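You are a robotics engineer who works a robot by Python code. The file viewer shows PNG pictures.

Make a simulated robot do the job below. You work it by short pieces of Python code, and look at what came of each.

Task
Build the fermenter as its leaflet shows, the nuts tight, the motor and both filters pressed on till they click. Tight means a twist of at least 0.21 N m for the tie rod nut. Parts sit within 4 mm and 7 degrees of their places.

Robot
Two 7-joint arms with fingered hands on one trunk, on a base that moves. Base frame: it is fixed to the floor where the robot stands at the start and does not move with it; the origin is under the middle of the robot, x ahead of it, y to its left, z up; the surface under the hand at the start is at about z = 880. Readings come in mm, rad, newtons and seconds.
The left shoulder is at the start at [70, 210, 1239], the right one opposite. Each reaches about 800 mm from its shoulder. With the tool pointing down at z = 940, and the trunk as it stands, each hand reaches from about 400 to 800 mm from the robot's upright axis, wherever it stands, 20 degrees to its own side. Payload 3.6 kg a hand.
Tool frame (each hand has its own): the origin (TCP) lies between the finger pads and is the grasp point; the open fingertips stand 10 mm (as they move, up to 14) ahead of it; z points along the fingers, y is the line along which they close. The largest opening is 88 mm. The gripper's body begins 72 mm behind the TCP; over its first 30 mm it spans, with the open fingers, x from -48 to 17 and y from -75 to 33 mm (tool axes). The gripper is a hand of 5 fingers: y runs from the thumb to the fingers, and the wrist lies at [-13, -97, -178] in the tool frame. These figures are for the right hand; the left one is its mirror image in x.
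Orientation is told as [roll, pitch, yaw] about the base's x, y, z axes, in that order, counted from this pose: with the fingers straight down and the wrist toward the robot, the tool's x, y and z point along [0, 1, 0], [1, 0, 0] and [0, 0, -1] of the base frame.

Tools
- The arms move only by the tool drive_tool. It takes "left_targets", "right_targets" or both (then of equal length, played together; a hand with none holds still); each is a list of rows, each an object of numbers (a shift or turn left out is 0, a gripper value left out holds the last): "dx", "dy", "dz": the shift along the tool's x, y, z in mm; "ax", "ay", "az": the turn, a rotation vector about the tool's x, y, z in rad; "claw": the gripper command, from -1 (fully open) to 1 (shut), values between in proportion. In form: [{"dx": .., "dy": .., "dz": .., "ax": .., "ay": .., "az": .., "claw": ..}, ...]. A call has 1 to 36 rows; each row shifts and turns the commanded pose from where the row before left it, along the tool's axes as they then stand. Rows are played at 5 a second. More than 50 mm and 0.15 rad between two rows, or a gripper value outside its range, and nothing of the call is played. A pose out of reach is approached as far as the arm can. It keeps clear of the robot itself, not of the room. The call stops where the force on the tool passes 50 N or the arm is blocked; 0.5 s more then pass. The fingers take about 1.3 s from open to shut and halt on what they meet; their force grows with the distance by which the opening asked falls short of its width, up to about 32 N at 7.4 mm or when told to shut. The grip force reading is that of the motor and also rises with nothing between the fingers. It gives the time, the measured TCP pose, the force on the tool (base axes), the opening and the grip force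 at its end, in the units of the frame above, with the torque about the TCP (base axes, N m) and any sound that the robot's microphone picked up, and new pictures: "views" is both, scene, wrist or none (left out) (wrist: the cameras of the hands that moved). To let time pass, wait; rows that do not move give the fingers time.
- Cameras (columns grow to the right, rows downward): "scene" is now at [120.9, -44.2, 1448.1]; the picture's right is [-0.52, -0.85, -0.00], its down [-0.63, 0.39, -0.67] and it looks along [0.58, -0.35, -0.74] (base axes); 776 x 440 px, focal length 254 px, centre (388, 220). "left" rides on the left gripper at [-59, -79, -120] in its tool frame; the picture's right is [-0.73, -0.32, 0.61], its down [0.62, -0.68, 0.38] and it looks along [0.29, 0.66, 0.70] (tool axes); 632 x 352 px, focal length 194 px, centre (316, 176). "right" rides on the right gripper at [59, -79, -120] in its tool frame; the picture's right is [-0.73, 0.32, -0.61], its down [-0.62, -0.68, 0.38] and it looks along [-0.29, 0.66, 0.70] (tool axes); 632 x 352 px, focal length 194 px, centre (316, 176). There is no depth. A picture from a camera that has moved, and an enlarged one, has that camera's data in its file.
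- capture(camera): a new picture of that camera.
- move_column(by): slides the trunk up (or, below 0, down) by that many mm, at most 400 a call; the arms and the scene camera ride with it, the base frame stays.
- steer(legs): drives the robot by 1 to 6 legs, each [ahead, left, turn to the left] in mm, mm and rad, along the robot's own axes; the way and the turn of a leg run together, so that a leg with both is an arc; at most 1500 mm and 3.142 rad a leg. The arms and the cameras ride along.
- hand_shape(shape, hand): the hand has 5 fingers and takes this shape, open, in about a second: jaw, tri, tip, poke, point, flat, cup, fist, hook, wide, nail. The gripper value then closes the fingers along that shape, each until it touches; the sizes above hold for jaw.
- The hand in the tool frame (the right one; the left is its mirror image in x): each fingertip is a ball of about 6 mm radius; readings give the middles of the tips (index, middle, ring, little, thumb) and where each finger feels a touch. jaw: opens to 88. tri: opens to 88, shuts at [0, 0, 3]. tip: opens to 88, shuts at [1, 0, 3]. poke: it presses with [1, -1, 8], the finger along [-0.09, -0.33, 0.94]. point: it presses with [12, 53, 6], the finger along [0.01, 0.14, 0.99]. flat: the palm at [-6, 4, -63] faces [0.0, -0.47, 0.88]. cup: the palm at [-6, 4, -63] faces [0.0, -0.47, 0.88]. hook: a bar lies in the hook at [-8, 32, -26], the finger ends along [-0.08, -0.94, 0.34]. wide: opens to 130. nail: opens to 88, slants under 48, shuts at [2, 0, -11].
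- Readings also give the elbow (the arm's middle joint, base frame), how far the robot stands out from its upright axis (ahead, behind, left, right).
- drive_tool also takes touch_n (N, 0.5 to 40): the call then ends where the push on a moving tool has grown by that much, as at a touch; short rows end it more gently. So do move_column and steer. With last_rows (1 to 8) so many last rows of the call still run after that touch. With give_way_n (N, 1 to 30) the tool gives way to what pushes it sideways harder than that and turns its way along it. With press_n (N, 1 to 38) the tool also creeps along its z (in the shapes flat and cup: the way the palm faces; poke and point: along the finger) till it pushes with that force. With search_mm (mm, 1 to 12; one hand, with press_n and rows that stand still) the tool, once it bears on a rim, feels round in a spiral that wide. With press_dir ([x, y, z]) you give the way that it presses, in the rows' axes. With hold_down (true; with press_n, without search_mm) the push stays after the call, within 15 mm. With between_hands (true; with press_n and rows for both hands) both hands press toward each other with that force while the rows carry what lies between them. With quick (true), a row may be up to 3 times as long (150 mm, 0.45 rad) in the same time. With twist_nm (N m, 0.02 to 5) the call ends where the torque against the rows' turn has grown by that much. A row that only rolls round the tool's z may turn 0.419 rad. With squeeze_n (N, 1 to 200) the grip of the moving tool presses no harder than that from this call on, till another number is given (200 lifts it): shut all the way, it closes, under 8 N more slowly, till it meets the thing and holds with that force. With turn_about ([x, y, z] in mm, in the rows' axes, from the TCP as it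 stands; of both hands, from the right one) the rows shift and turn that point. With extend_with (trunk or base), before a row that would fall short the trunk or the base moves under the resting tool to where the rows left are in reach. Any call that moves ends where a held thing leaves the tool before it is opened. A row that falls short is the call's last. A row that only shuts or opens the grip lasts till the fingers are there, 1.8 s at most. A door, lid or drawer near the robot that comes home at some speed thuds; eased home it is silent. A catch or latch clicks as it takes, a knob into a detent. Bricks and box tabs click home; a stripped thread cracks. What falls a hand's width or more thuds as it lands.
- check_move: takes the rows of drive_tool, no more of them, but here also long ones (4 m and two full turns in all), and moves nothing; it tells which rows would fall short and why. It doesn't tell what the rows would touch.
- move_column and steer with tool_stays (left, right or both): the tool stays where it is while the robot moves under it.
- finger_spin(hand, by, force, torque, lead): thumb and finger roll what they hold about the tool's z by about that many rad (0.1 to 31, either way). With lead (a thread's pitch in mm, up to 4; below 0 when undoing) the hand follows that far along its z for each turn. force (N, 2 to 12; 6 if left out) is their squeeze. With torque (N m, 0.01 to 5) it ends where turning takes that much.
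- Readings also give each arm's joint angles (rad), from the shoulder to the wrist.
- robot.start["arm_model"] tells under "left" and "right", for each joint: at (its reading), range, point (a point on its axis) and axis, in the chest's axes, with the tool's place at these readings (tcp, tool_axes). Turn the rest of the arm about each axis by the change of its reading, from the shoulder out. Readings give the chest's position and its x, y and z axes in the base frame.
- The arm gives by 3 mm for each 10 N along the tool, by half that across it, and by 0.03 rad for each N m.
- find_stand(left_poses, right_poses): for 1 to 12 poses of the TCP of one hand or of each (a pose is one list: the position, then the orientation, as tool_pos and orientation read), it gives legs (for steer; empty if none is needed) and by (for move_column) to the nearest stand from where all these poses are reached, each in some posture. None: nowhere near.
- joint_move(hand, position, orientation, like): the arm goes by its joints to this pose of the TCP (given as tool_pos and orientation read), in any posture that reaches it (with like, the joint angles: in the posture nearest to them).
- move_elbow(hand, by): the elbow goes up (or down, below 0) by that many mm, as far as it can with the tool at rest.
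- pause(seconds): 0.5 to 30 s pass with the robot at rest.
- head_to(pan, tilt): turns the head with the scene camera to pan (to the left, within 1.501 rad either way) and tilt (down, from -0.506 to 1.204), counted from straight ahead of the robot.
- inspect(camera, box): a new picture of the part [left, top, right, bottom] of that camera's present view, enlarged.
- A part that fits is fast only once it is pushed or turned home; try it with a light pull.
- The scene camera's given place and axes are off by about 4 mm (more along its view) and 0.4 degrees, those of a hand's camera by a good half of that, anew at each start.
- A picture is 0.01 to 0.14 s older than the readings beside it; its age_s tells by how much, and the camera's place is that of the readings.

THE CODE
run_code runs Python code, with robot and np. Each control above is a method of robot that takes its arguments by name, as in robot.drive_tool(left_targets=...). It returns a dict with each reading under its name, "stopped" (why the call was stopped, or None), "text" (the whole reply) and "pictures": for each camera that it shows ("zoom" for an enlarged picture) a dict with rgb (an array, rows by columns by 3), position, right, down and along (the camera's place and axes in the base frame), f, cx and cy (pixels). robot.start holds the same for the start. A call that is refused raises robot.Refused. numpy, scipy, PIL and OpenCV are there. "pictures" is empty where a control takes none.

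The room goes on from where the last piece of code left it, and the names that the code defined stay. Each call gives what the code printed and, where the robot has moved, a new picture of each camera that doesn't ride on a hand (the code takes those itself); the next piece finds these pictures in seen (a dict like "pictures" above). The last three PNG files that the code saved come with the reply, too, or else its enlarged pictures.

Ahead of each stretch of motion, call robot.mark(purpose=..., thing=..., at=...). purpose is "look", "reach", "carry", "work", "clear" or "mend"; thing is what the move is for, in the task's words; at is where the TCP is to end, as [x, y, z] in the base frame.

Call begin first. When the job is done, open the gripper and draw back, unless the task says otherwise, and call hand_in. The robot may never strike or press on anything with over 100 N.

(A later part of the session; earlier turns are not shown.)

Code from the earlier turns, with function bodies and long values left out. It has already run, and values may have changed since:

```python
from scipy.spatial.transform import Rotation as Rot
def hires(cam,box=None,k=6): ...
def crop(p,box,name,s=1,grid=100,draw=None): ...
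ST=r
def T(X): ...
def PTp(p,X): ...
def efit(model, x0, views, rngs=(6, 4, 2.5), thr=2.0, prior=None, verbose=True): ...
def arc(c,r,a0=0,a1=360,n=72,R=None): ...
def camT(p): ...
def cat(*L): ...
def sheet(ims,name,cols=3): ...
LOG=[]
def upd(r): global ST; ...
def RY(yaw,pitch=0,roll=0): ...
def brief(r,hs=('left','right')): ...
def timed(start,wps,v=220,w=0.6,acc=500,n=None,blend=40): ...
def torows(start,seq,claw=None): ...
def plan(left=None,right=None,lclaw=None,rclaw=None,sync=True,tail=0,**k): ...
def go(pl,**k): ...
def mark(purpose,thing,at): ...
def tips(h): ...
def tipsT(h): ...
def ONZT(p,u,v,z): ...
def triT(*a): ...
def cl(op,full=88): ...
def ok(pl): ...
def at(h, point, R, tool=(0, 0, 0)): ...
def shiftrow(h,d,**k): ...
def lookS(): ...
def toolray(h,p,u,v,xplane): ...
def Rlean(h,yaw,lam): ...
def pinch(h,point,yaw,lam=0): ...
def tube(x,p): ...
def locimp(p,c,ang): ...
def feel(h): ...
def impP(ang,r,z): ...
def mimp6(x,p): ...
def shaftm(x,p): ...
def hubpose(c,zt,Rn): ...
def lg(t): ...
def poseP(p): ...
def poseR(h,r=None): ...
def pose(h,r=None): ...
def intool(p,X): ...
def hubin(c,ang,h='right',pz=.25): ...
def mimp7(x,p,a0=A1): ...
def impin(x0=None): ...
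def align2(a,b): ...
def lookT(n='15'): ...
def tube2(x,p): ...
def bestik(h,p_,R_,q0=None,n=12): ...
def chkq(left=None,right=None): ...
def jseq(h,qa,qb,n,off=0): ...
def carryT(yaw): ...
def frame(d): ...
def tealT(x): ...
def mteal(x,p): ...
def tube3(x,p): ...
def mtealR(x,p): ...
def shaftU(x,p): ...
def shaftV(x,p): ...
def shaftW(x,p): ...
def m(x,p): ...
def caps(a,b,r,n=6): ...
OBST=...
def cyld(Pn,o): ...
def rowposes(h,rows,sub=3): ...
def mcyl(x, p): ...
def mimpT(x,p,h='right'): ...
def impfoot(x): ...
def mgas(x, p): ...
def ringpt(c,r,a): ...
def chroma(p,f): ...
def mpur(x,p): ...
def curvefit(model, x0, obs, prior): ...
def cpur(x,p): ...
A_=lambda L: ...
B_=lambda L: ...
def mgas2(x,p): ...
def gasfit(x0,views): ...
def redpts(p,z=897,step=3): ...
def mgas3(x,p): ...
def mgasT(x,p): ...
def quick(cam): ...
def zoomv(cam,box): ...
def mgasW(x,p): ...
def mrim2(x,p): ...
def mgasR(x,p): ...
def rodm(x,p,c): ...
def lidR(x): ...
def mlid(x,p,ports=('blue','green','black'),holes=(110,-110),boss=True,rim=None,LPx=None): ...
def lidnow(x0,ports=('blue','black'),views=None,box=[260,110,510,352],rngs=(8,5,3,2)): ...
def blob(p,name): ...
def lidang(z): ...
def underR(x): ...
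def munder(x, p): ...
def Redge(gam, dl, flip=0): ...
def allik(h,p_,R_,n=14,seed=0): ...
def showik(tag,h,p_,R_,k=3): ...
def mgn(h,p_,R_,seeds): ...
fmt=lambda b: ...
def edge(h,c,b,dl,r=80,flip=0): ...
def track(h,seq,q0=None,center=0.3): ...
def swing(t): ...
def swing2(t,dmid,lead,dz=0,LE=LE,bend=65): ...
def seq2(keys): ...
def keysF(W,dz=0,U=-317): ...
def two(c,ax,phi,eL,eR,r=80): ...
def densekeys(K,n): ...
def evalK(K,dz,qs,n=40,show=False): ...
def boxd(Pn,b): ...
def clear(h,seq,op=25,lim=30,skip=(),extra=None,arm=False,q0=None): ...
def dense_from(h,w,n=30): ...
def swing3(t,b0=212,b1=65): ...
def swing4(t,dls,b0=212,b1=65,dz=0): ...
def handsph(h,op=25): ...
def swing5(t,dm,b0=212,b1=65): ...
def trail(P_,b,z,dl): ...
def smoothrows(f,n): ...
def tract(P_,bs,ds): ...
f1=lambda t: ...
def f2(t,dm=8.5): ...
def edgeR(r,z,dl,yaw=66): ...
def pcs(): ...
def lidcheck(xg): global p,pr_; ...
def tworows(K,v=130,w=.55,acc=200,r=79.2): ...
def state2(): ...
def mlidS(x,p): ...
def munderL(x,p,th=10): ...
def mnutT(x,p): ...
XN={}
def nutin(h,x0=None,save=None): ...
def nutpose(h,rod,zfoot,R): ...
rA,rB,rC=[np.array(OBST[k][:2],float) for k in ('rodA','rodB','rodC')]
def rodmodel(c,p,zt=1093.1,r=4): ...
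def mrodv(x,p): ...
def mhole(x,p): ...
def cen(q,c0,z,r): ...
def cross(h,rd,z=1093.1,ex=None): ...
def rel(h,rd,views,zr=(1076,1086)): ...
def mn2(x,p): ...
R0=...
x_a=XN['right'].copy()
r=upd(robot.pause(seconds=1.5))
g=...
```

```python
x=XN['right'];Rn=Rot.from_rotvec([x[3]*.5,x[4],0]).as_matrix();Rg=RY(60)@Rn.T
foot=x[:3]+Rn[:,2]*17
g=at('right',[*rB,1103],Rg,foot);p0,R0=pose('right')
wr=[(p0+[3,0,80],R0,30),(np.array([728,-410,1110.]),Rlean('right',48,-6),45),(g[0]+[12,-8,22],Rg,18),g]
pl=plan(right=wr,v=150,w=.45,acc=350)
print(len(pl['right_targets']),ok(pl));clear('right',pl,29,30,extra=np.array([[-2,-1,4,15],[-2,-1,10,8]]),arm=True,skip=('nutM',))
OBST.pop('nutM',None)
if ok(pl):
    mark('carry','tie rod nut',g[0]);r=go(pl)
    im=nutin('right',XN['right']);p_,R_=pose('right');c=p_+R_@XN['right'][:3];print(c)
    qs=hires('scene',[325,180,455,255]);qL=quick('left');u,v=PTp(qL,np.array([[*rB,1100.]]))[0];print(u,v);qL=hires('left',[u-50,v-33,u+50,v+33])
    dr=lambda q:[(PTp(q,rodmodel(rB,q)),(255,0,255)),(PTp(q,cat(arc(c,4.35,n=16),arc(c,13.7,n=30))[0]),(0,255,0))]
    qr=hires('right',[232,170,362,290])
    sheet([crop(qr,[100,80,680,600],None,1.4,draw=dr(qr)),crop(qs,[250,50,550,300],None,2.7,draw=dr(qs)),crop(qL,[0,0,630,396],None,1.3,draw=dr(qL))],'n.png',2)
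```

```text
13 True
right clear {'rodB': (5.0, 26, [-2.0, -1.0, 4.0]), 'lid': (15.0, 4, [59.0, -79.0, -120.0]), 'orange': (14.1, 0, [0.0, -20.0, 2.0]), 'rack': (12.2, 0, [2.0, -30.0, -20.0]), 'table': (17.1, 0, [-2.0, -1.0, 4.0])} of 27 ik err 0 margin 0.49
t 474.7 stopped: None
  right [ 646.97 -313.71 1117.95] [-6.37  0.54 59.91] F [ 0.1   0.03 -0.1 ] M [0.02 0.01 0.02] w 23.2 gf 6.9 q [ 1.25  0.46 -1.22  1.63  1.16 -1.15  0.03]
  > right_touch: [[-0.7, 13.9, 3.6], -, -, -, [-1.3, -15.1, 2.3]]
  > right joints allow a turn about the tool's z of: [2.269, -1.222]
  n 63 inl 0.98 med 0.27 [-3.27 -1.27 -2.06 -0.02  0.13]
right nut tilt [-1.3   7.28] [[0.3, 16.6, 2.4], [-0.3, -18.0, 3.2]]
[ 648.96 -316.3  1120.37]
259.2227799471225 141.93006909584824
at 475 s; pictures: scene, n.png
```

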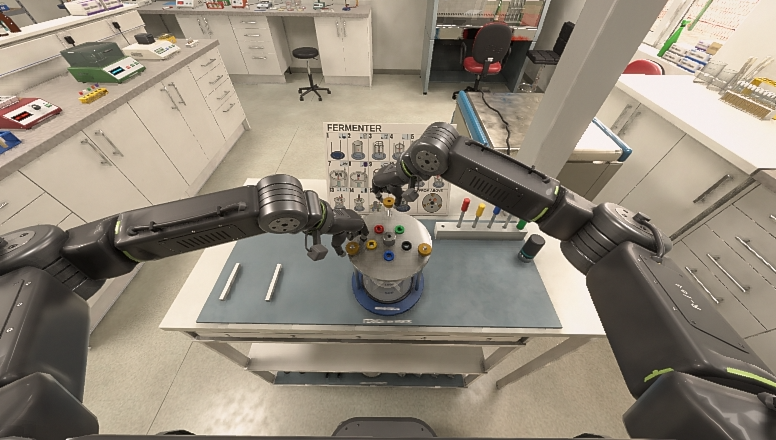

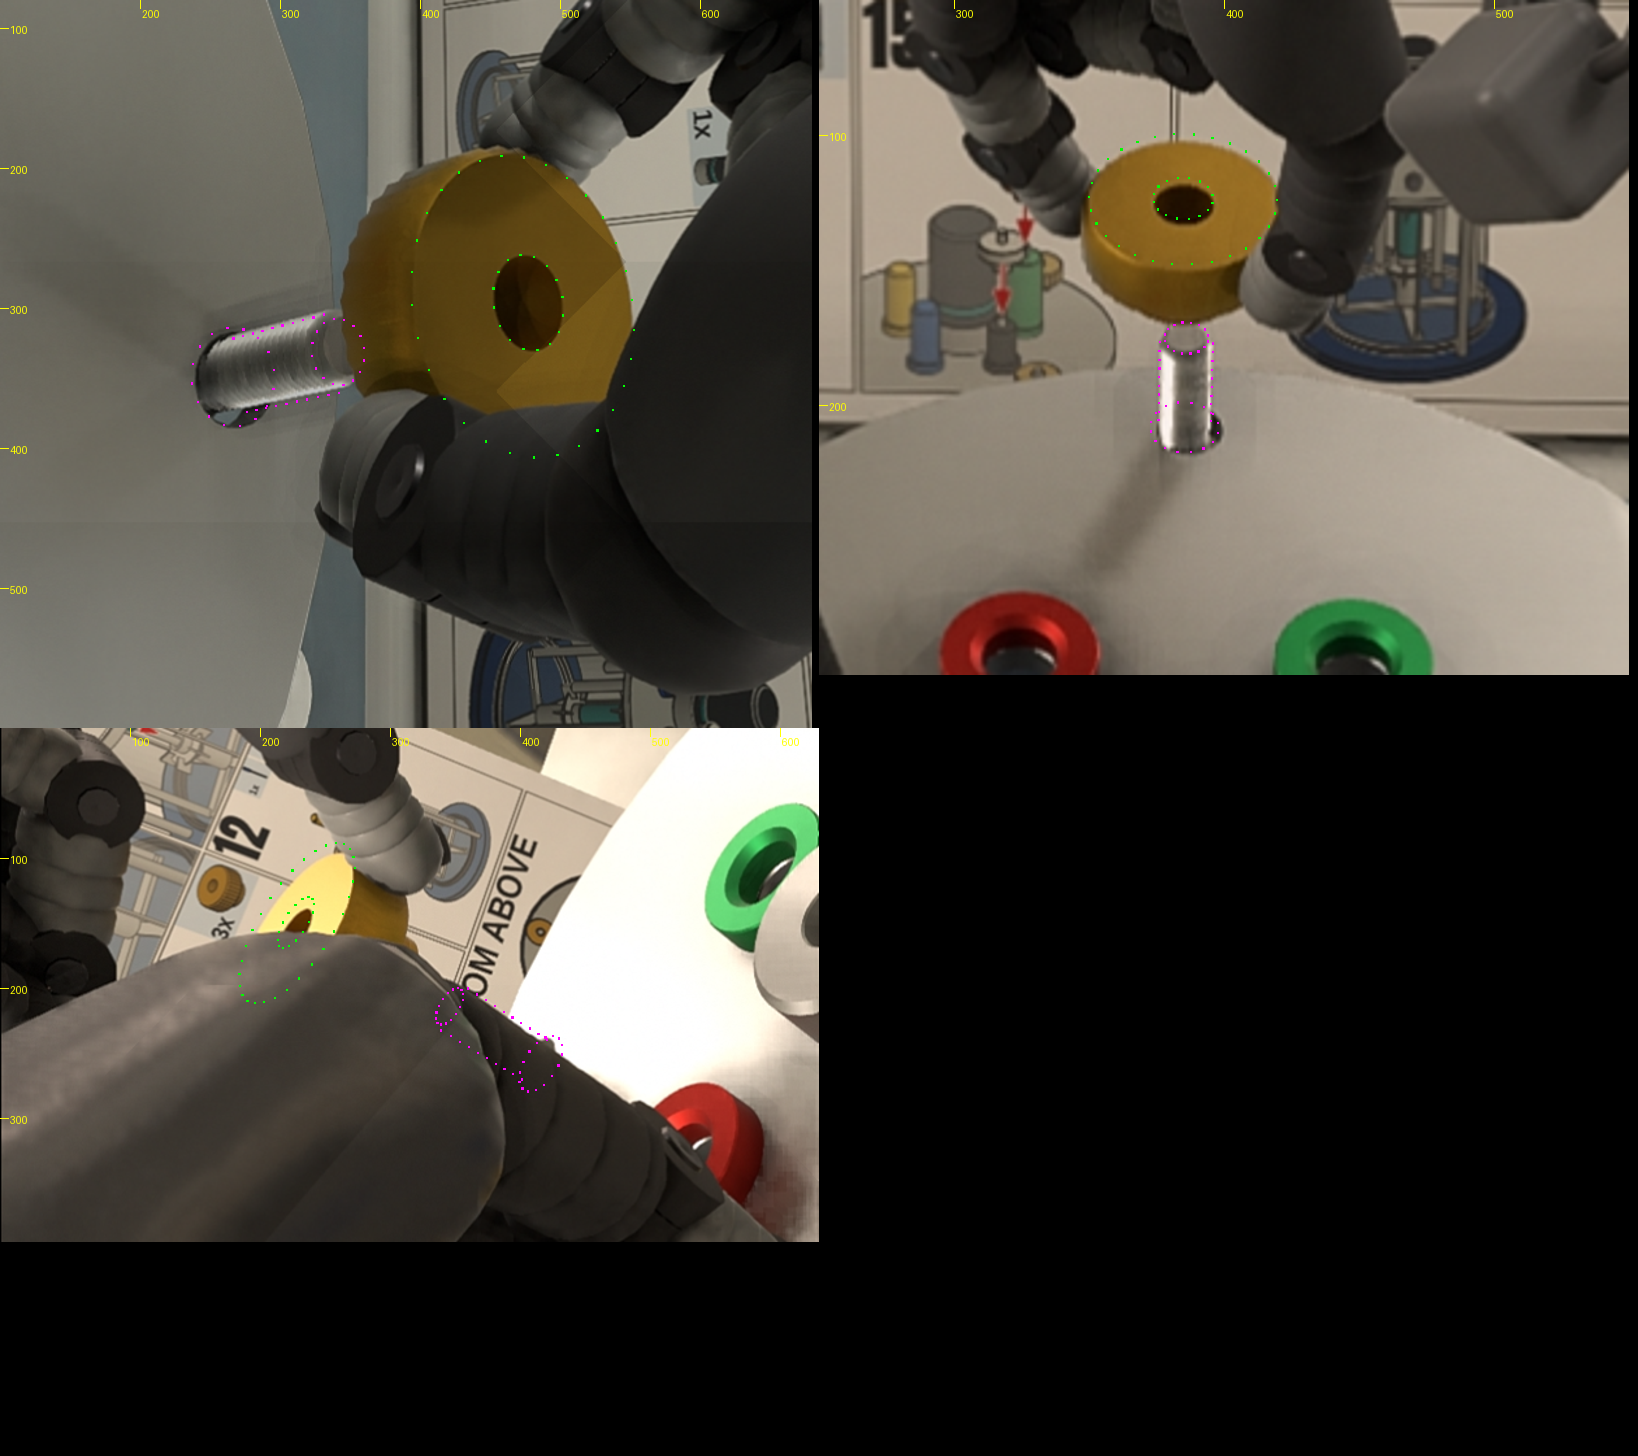

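```python
x=XN['right'];Rn=Rot.from_rotvec([x[3],x[4],0]).as_matrix();p_,R_=pose('right');c=p_+R_@x[:3];ft=c+R_@Rn[:,2]*17;print('top',c,'foot',ft)
a=efit(mrodv,[*rB,4],[qr],rngs=(10,6,3),prior=[3,3,.3],thr=1)
print('rod top own',ONZT(qr,342.5,327.5,1093.1))
u1=PTp(qr,c[None])[0];u3=cen(qs,c[:2]-[1,0],c[2],4.25)
print('nut scene on z-2',ONZT(qs,*u3,c[2]-2),'own on z-2',ONZT(qr,*u1,c[2]-2),'own+left',triT((qr,*u1),(qL,228.5,156),(qs,*u3)))
s=efit(mrodv,[*rB,4],[qs],rngs=(4,3,2),prior=[3,3,.3],thr=1)
sheet([crop(qr,[200,260,420,420],None,4,20,draw=[(PTp(qr,rodmodel(a[:2],qr)),(255,0,255))])],'n.png')
```

```text
top [ 648.96 -316.3  1120.37] foot [ 648.84 -315.97 1103.37]
  n 28 inl 1.00 med 0.02 [ 647.29 -316.73    3.94]
rod top own [ 647.27 -316.63 1093.1 ]
nut scene on z-2 [ 649.7  -316.42 1118.37] own on z-2 [ 650.77 -315.82 1118.37] own+left (array([ 649.88, -316.07, 1119.01]), array([0.23, 0.47, 0.69]))
  n 28 inl 1.00 med 0.03 [ 647.25 -316.85    3.35]
at 475 s; pictures: n.png
```

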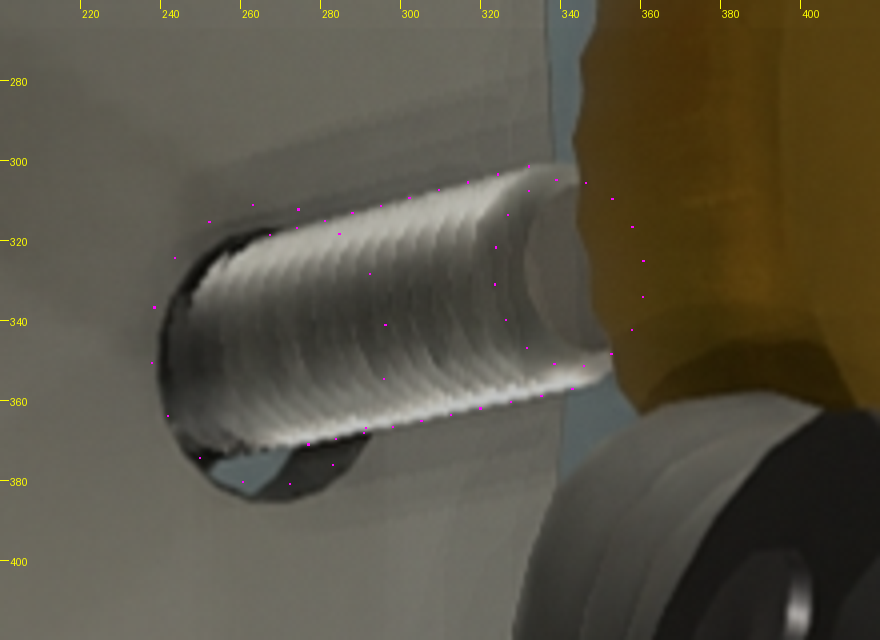

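```python
mark('carry','tie rod nut',p_+[-2.1,-1,-25])
rows=[shiftrow('right',[-1.3,-.6,-2]),shiftrow('right',[-.8,-.4,-2.5])]+[shiftrow('right',[0,0,-1.5]) for _ in range(6)]+[shiftrow('right',[0,0,-2]) for _ in range(4)]+[shiftrow('right',[0,0,-1.2]) for _ in range(6)]
r=upd(robot.drive_tool(right_targets=rows,touch_n=1.5));brief(r,['right'])
im=nutin('right',XN['right']);qs=hires('scene',[325,180,455,255])
sheet([im,crop(qs,[250,50,550,300],None,2.7)],'n.png',2)
```

```text
t 478.4 stopped: stopped in row 16 (right hand): the force on the tool changed by as much as was asked; the commanded pose now lies on the row's line, as far along as the tool got
  right [ 643.75 -315.67 1093.52] [-6.39  0.58 59.96] F [-0.65  1.17 -2.3 ] M [-0.02  0.01  0.  ] w 23.8 gf 7.3 q [ 1.21  0.47 -1.24  1.63  1.13 -1.11  0.03]
  > right_touch: [[-0.5, 14.2, 3.6], -, -, -, [-1.3, -15.4, 2.6]]
  > right joints allow a turn about the tool's z of: [2.269, -1.222]
  > stopped in row 16 (right hand): the force on the tool changed by as much as was asked; the commanded pose now lies on the row's line, as far along as the tool got
  n 64 inl 1.00 med 0.32 [-2.77 -0.87 -1.66 -0.02  0.09]
right nut tilt [-1.37  5.31] [[0.3, 16.6, 2.4], [-0.2, -19.1, 1.7]]
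at 479 s; pictures: scene, n.png
```

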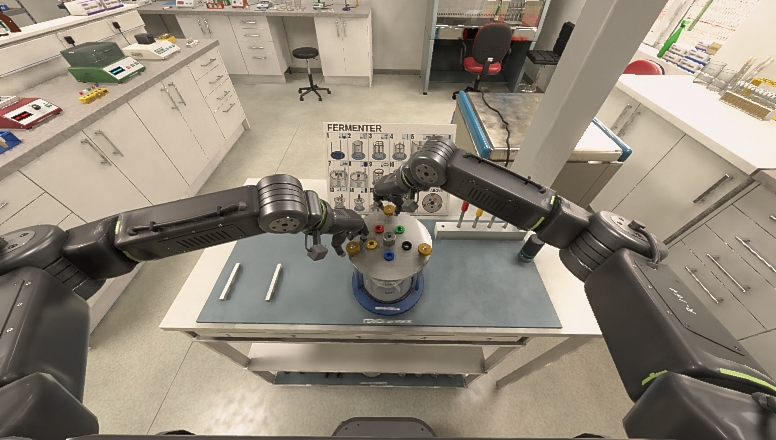

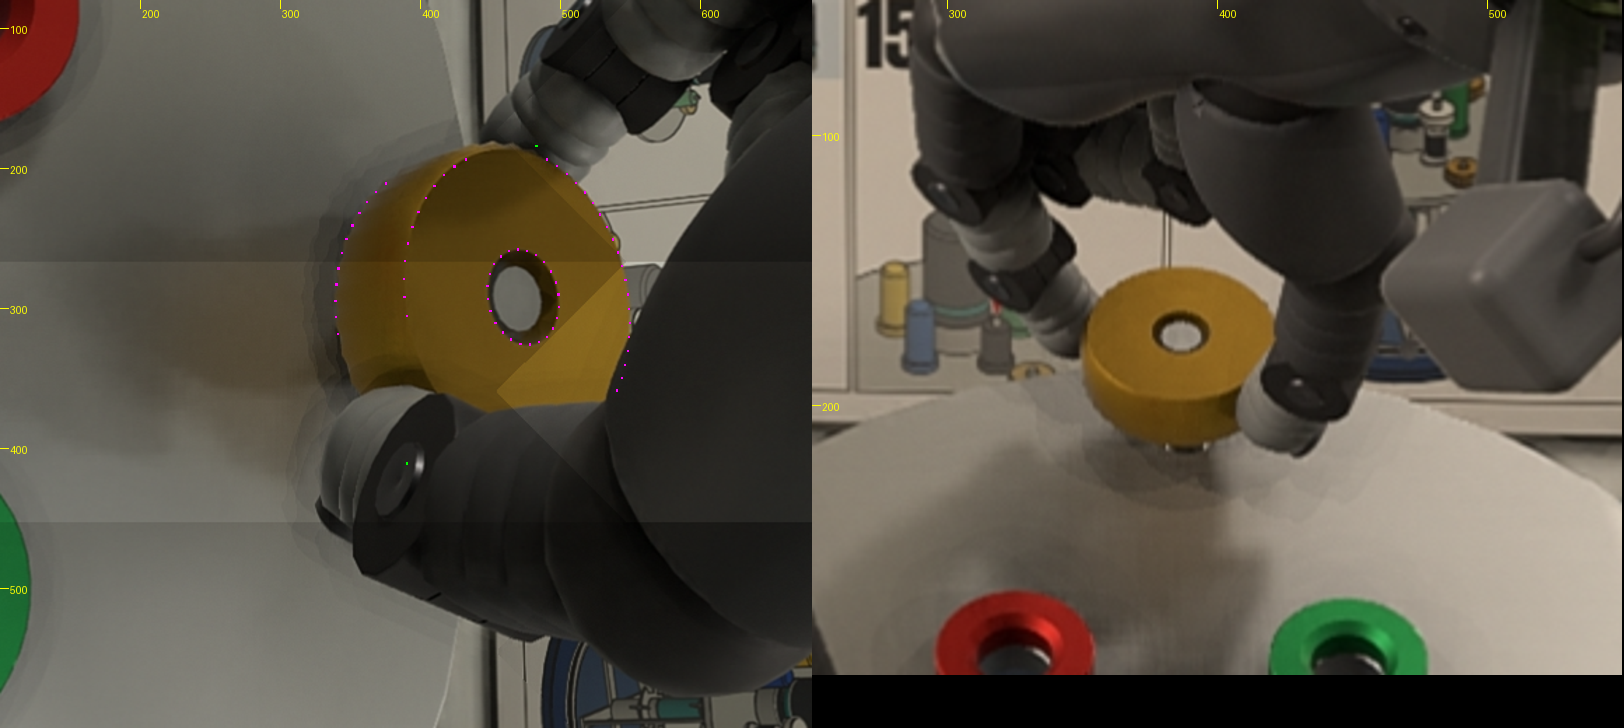

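```python
p_,R_=pose('right');c=p_+R_@XN['right'][:3];print(c)
g=at('right',c,RY(60),[-.3,-.3,-2.0])
mark('work','tie rod nut',g[0]-[0,0,4])
rows=[dict(claw=cl(35))]+torows((p_,R_),timed((p_,R_),[g],v=30,w=.25,acc=100),cl(35))
r=go({'right_targets':rows})
im=nutin('right');print(XN['right'])
if abs(XN['right'][0])<1.6 and abs(XN['right'][1])<2:
    r=upd(robot.finger_spin(hand='right',by=25,force=6,torque=.05,lead=1.25));brief(r,['right'])
q=hires('right',[232,170,362,290]);qs=hires('scene',[325,180,455,280])
sheet([im,crop(q,[100,80,680,600],None,1.4),crop(qs,[0,50,780,550],None,1)],'n.png',2)
```

```text
[ 645.55 -317.68 1095.48]
t 481.6 stopped: None
  right [ 646.72 -318.2  1094.76] [-0.28 -0.2  60.06] F [ 1.15 -0.4   0.1 ] M [-0.02  0.   -0.03] w 34.6 gf 0.0 q [ 1.2   0.47 -1.2   1.57  1.25 -1.11 -0.04]
  > right joints allow a turn about the tool's z of: [2.269, -1.047]
  n 66 inl 0.97 med 0.25 [ 0.97  0.11 -1.72 -0.01 -0.01]
right nut tilt [-0.55 -0.31] [[-0.2, 24.3, 4.3], [0.5, -24.1, 1.1]]
[ 0.97  0.11 -1.72 -0.01 -0.01]
t 535.5 stopped: the twist at the wrist rose to the torque asked for
  right [ 646.63 -319.11 1090.49] [-0.24 -0.17 59.79] F [ 0.25 -0.14  0.2 ] M [-0.03 -0.02  0.  ] w 36.5 gf 0.0 q [ 1.19  0.47 -1.2   1.56  1.25 -1.1  -0.04]
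  > left_mean force: [-0.07, 0.0, 0.14]
  > right_mean force: [0.94, 0.47, 0.04]
  > fingers rolled: 18.326
  > strokes: 26
  > stopped: the twist at the wrist rose to the torque asked for
at 535 s; pictures: scene, n.png
```

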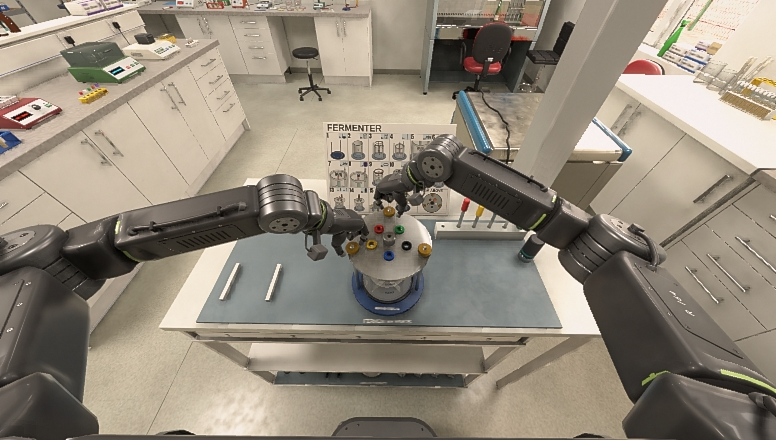

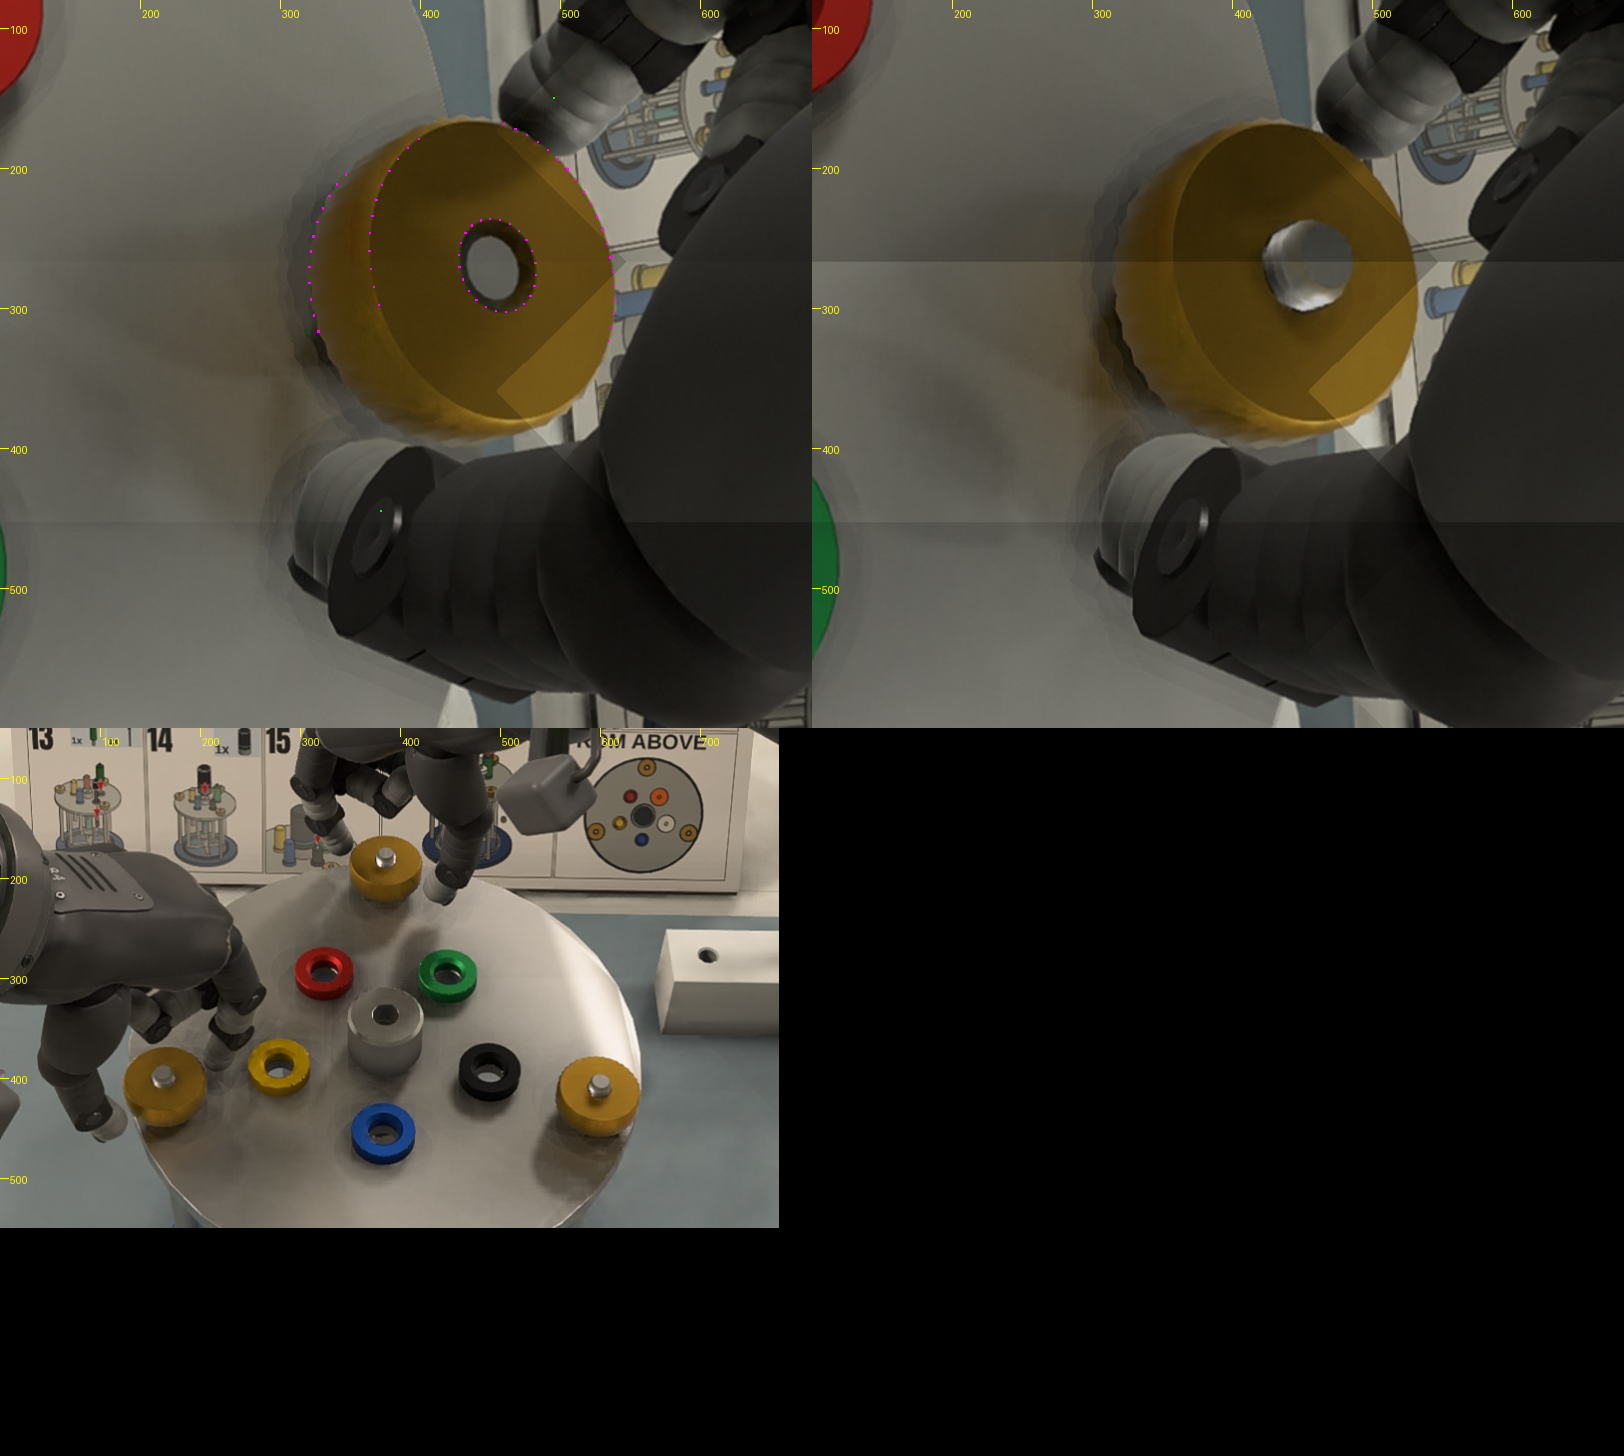

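```python
def mnutR(x,p):
    h=p['cam'];ph,Rh=pose(h);c=ph+Rh@x[:3];Ri=np.eye(3);v=camT(p)-c;a0=np.degrees(np.arctan2(v[1],v[0]));sg=1 if h=='right' else -1
    far=(a0+180-30,a0+180+100) if sg>0 else (a0+180-100,a0+180+30)
    near=(a0-70,a0+50) if sg>0 else (a0-50,a0+70)
    return cat(arc(c-[0,0,.6],14.2,*far,24),arc(c-[0,0,9.3],14.5,*near,20),arc(c,13.7,*near,20))
def nutR(h,x0=(0,0,-1)):
    q=hires(h,[270,170,400,290] if h=='left' else [232,170,362,290])
    x=efit(mnutR,x0,[q],rngs=(12,8,4,2),prior=[3,3,3],thr=1);XR[h]=x
    return crop(q,[100,80,680,600],None,1.4,draw=[(PTp(q,mnutR(x,q)[0]),(255,0,255)),(PTp(q,tipsT(h)),(0,255,0))])
XR={}
sheet([nutR('left',(0.3,-1,0)),nutR('right',(1,0,-.7))],'n.png',2);print(tips('left')[[0,4]],tips('right')[[0,4]])
```

```text
n 60 inl 0.83 med 0.38 [ 0.48 -1.6  -1.6 ]
  n 58 inl 0.88 med 0.27 [ 1.49 -0.51 -1.45]
[[ -0.6  22.5   3.2]
 [ -0.6 -24.5   2.5]] [[ -0.5  24.7   3.9]
 [  0.6 -24.1   1.4]]
at 535 s; pictures: n.png
```

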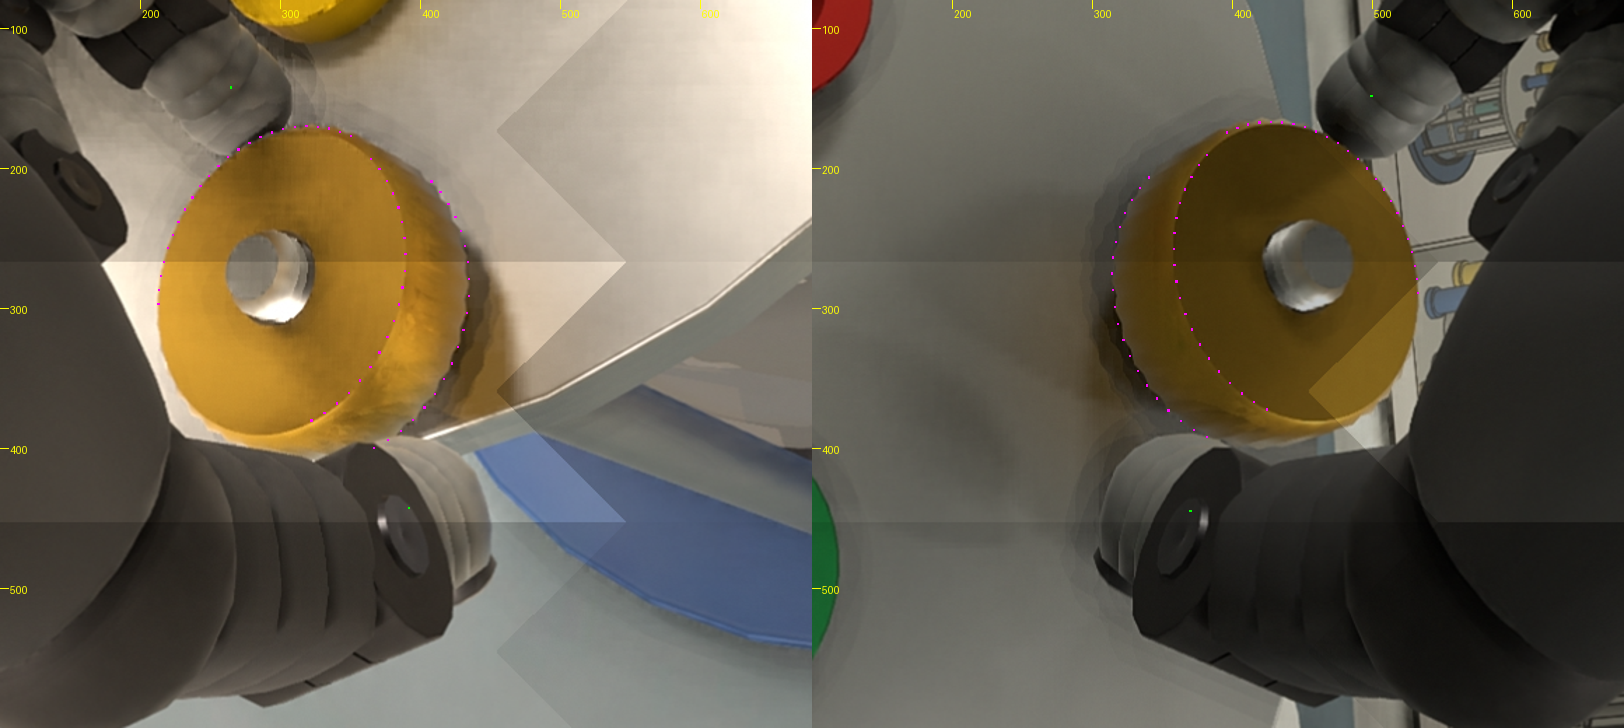

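```python
mark('work','tie rod nut',pose('left')[0]-[0,0,1])
r=go({'left_targets':[dict(dz=.5)]},squeeze_n=200)
r=upd(robot.finger_spin(hand='left',by=8,force=10,torque=.3,lead=1.25));brief(r,['left'])
print(r['text'])
qs=hires('scene',[325,180,455,320])
sheet([nutR('left',(0.3,-1,-1.5)),crop(qs,[0,50,780,840],None,1)],'n.png',2)
```

```text
t 535.8 stopped: None
  left [ 535.23 -238.78 1091.61] [ -0.31   0.05 -49.71] F [0.1  0.03 0.  ] M [ 0.06 -0.    0.02] w 34.3 gf 0.1 q [ 1.24  0.87 -1.39  2.17  1.09 -1.03  0.46]
  > left joints allow a turn about the tool's z of: [2.269, -2.443]
t 576.1 stopped: None
  left [ 535.64 -238.92 1092.43] [ -0.37   0.07 -49.72] F [ 0.92 -1.4   0.3 ] M [-0.    0.01  0.01] w 32.4 gf 0.1 q [ 1.25  0.87 -1.39  2.17  1.09 -1.04  0.46]
  > left_mean force: [0.14, -0.24, 0.16]
  > right_mean force: [-0.07, 0.0, -0.05]
  > fingers rolled: 8.011
  > strokes: 19
time: 576.1
left_tool_pos: [447.6, -377.8, 1091.8]
left_orientation: [-0.007, -0.001, -1.146]
left_force: [0.5, -1.6, 0.3]
left_mean force: [0.14, -0.24, 0.16]
left_wrist_torque: [0.0, 0.01, 0.01]
left_grip_width: 32.4
left_gripper_force: 0.1
left_shape: tip
left_fingertips: [[-0.6, 22.5, 3.2], [6.5, -3.0, -43.4], [19.7, -4.5, -49.6], [30.4, -5.9, -54.3], [-1.5, -21.1, 2.6]]
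left_joint angles: [1.246, 0.869, -1.386, 2.166, 1.093, -1.038, 0.464]
left_elbow: [380.5, 7.2, 1257.7]
right_tool_pos: [534.7, -484.8, 1090.3]
right_orientation: [-0.004, -0.004, 0.768]
right_force: [0.0, 0.6, -0.1]
right_mean force: [-0.07, 0.0, -0.05]
right_wrist_torque: [0.01, -0.02, 0.01]
right_grip_width: 34.9
right_gripper_force: 0.1
right_shape: tip
right_fingertips: [[-0.5, 24.7, 3.9], [-6.9, -3.2, -39.6], [-20.5, -4.3, -46.2], [-30.2, -7.0, -52.1], [0.1, -24.8, 2.5]]
right_joint angles: [1.19, 0.468, -1.201, 1.564, 1.246, -1.1, -0.044]
right_elbow: [239.4, -732.8, 1227.1]
trunk travel left (down, up): [-860.0, 80.0]
robot x, y, heading: [-7.4, -328.2, -0.274]
stands out: [615.0, 267.0, 493.0, 398.0]
chest position: [0.8, -328.4, 1324.1]
chest axes: [[0.963, -0.2695, -0.0031], [0.2695, 0.963, -0.0004], [0.0031, -0.0004, 1.0]]
head pan, tilt: [0.002, 0.848]
fingers rolled: 8.011
strokes: 19
  n 54 inl 0.87 med 0.30 [ 0.48 -1.88 -0.34]
at 576 s; pictures: scene, n.png
```

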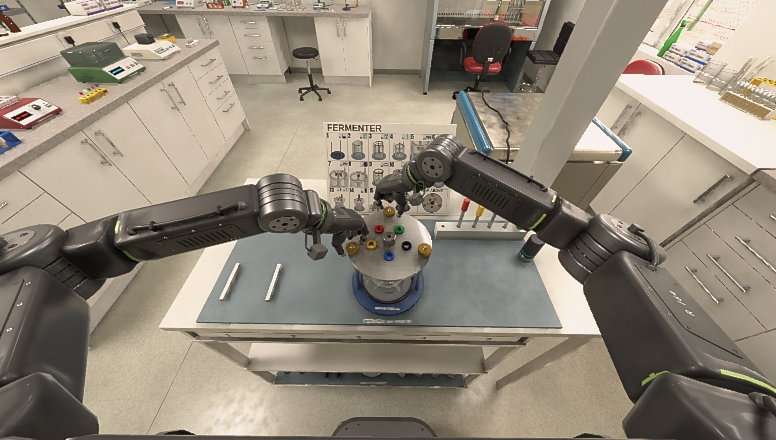

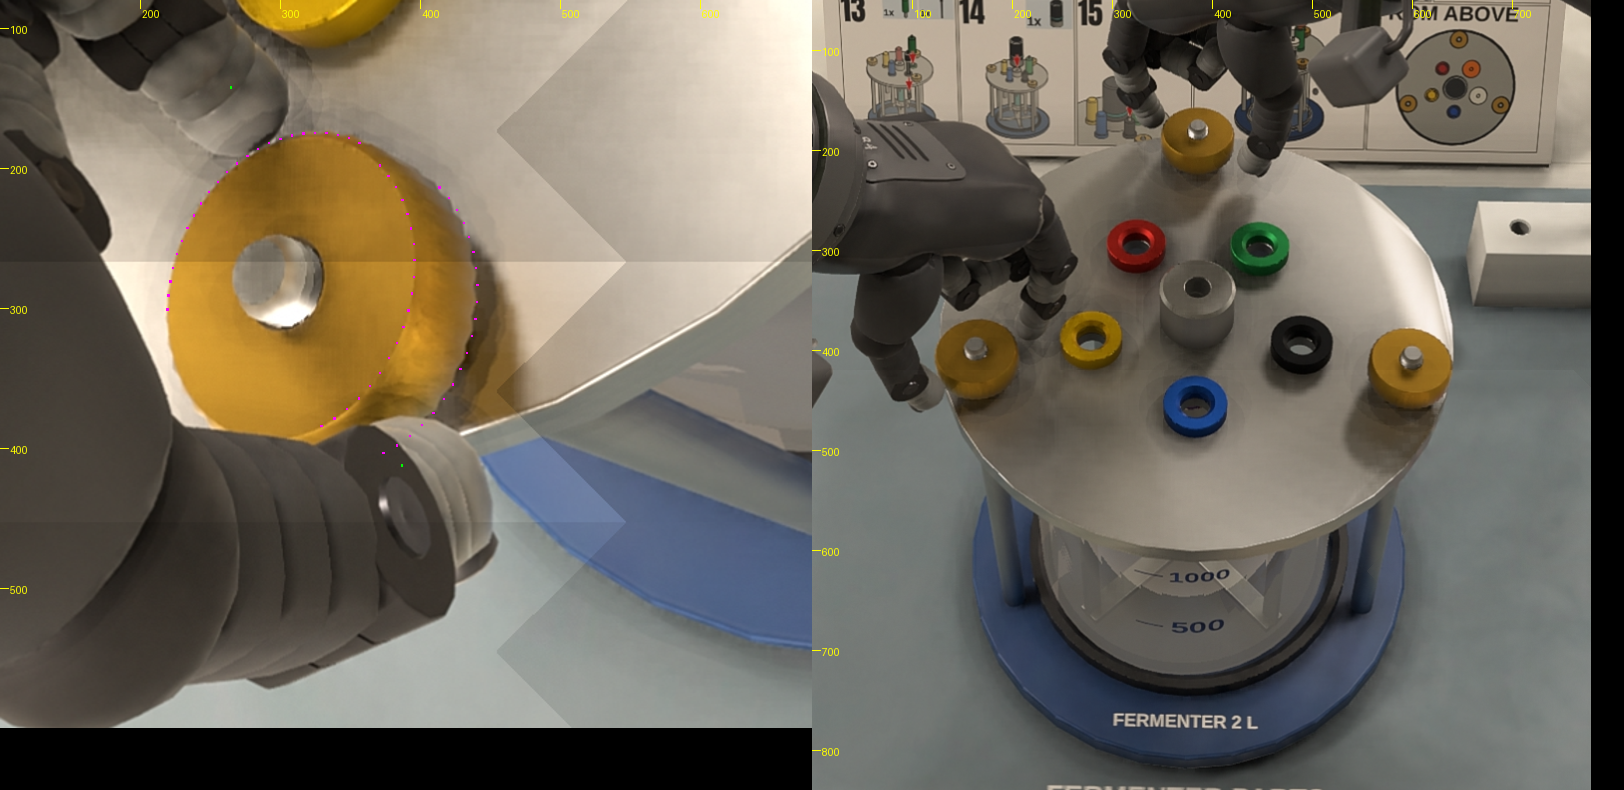

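```python
mark('work','tie rod nut',pose('left')[0]-[0,0,1.8])
r=go({'left_targets':[dict(dy=-.5,dz=1.8),dict(claw=1)]},squeeze_n=24)
print(tips('left')[[0,4]]);i0=nutR('left',(0.3,-1,-1.5))
r=go({'left_targets':[dict(az=.08) for _ in range(8)]+[{},{},{}]},twist_nm=.3)
print(tips('left')[[0,4]])
sheet([i0,nutR('left',(0.3,-1,-1.5))],'n.png',2)
```

```text
t 577.7 stopped: None
  left [ 534.73 -239.55 1089.63] [ -0.44  -0.06 -49.76] F [0.42 1.06 0.1 ] M [-0.05  0.01  0.07] w 21.3 gf 23.8 q [ 1.24  0.87 -1.39  2.17  1.09 -1.03  0.47]
  > left_touch: [[0.7, 16.5, 3.5], -, -, -, [0.3, -13.1, 1.8]]
  > left joints allow a turn about the tool's z of: [2.269, -2.443]
[[  0.2  18.3   3. ]
 [ -0.7 -17.2   2.5]]
  n 51 inl 0.88 med 0.27 [ 0.48 -1.36 -1.97]
t 580.7 stopped: stopped in row 11 (left hand): the held thing left the tool; the commanded pose is now the measured one
  left [ 533.94 -244.45 1092.83] [ -0.49  -0.88 -86.92] F [-3.44 -5.77  3.  ] M [-0.01  0.01  0.  ] w 7.9 gf 17.1 q [ 1.25  0.82 -1.35  1.93  1.68 -1.04 -0.51]
  > left_mean force: [-10.69, -3.89, 4.42]
  > right_mean force: [-0.47, 0.15, -0.24]
  > left joints allow a turn about the tool's z of: [1.571, -3.491]
  > stopped in row 11 (left hand): the held thing left the tool; the commanded pose is now the measured one
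[[-0.3  7.9  2. ]
 [-8.8  6.6 -2.9]]
  n 34 inl 0.76 med 0.38 [ 1.02 -2.4  -2.96]
at 581 s; pictures: scene, n.png
```

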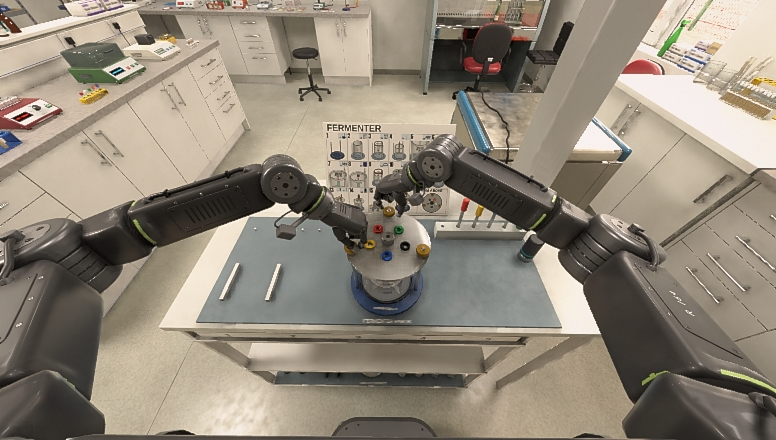

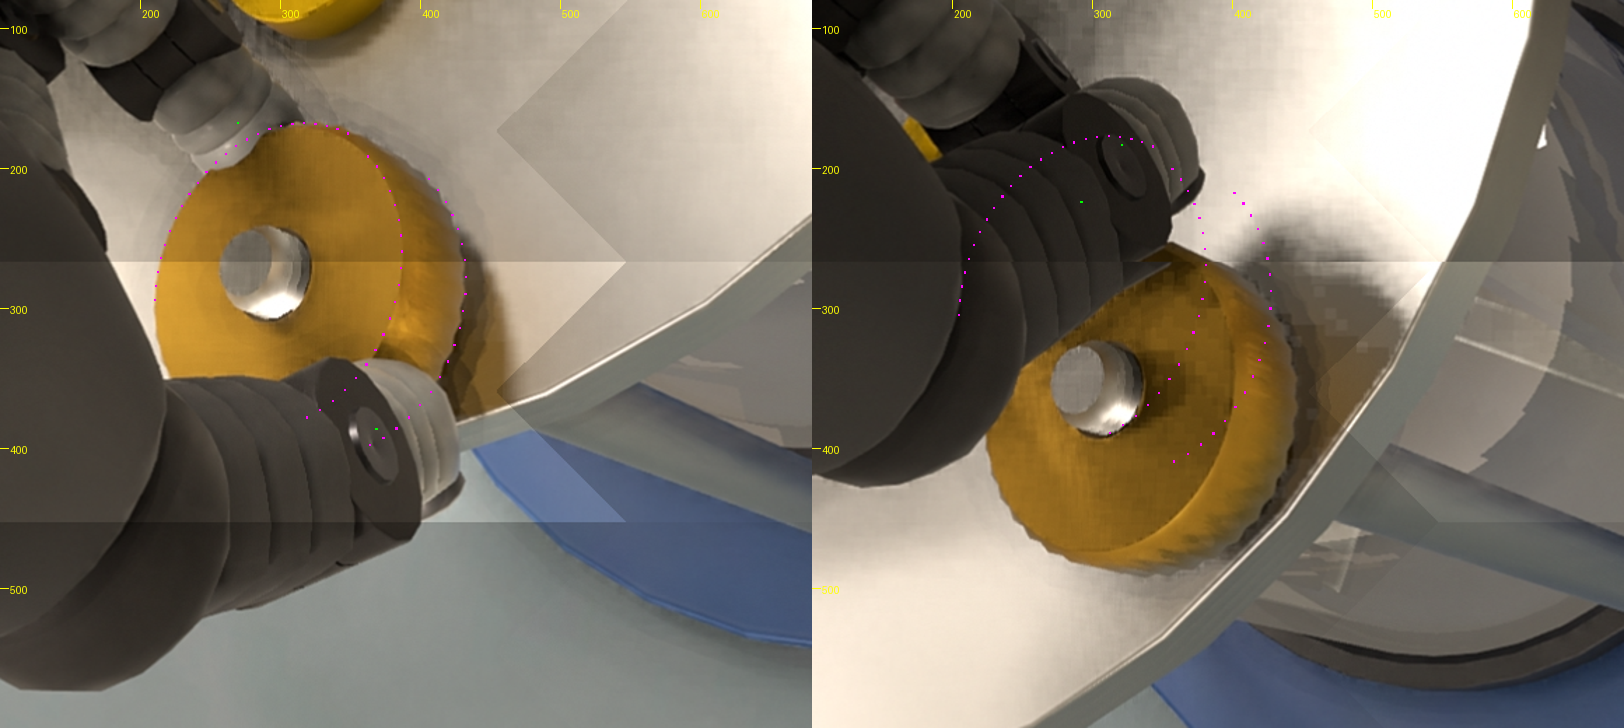

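```python
qs2=hires('scene',[325,180,455,320]);qr=hires('right',[150,120,362,290])
sheet([crop(qs,[0,50,780,840],None,1),crop(qs2,[0,50,780,840],None,1)],'n.png',2)
crop(qr,[0,0,qr['rgb'].shape[1],qr['rgb'].shape[0]],'m.png',1)
print(ST['text'])
```

```text
time: 580.7
left_tool_pos: [443.6, -381.9, 1093.7]
left_orientation: [-0.011, -0.013, -1.794]
left_force: [-4.9, -4.6, 3.0]
left_mean force: [-10.69, -3.89, 4.42]
left_wrist_torque: [-0.01, 0.01, 0.0]
left_grip_width: 7.9
left_gripper_force: 17.1
left_shape: tip
left_fingertips: [[-0.3, 7.9, 2.0], [8.2, -4.0, -41.4], [21.5, -6.1, -48.2], [29.2, -6.7, -53.5], [-8.8, 6.6, -2.9]]
left_joint angles: [1.251, 0.817, -1.346, 1.934, 1.676, -1.045, -0.508]
left_elbow: [387.3, -5.7, 1256.5]
right_tool_pos: [535.0, -486.1, 1088.6]
right_orientation: [-0.004, -0.003, 0.765]
right_force: [0.3, 0.2, 0.7]
right_mean force: [-0.47, 0.15, -0.24]
right_wrist_torque: [0.01, 0.02, 0.01]
right_grip_width: 34.9
right_gripper_force: 0.1
right_shape: tip
right_fingertips: [[-0.5, 24.7, 3.9], [-6.9, -3.2, -39.6], [-20.5, -4.3, -46.2], [-30.2, -7.0, -52.1], [0.1, -24.8, 2.5]]
right_joint angles: [1.19, 0.466, -1.201, 1.56, 1.246, -1.1, -0.047]
right_elbow: [239.4, -732.8, 1227.1]
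left joints allow a turn about the tool's z of: [1.571, -3.491]
trunk travel left (down, up): [-860.0, 80.0]
robot x, y, heading: [-7.3, -328.1, -0.274]
stands out: [616.0, 267.0, 482.0, 399.0]
chest position: [0.0, -329.9, 1322.2]
chest axes: [[0.963, -0.2696, -0.0034], [0.2696, 0.963, 0.0008], [0.003, -0.0016, 1.0]]
head pan, tilt: [0.002, 0.848]
stopped in row 11 (left hand): the held thing left the tool; the commanded pose is now the measured one
at 581 s; pictures: n.png, m.png
```

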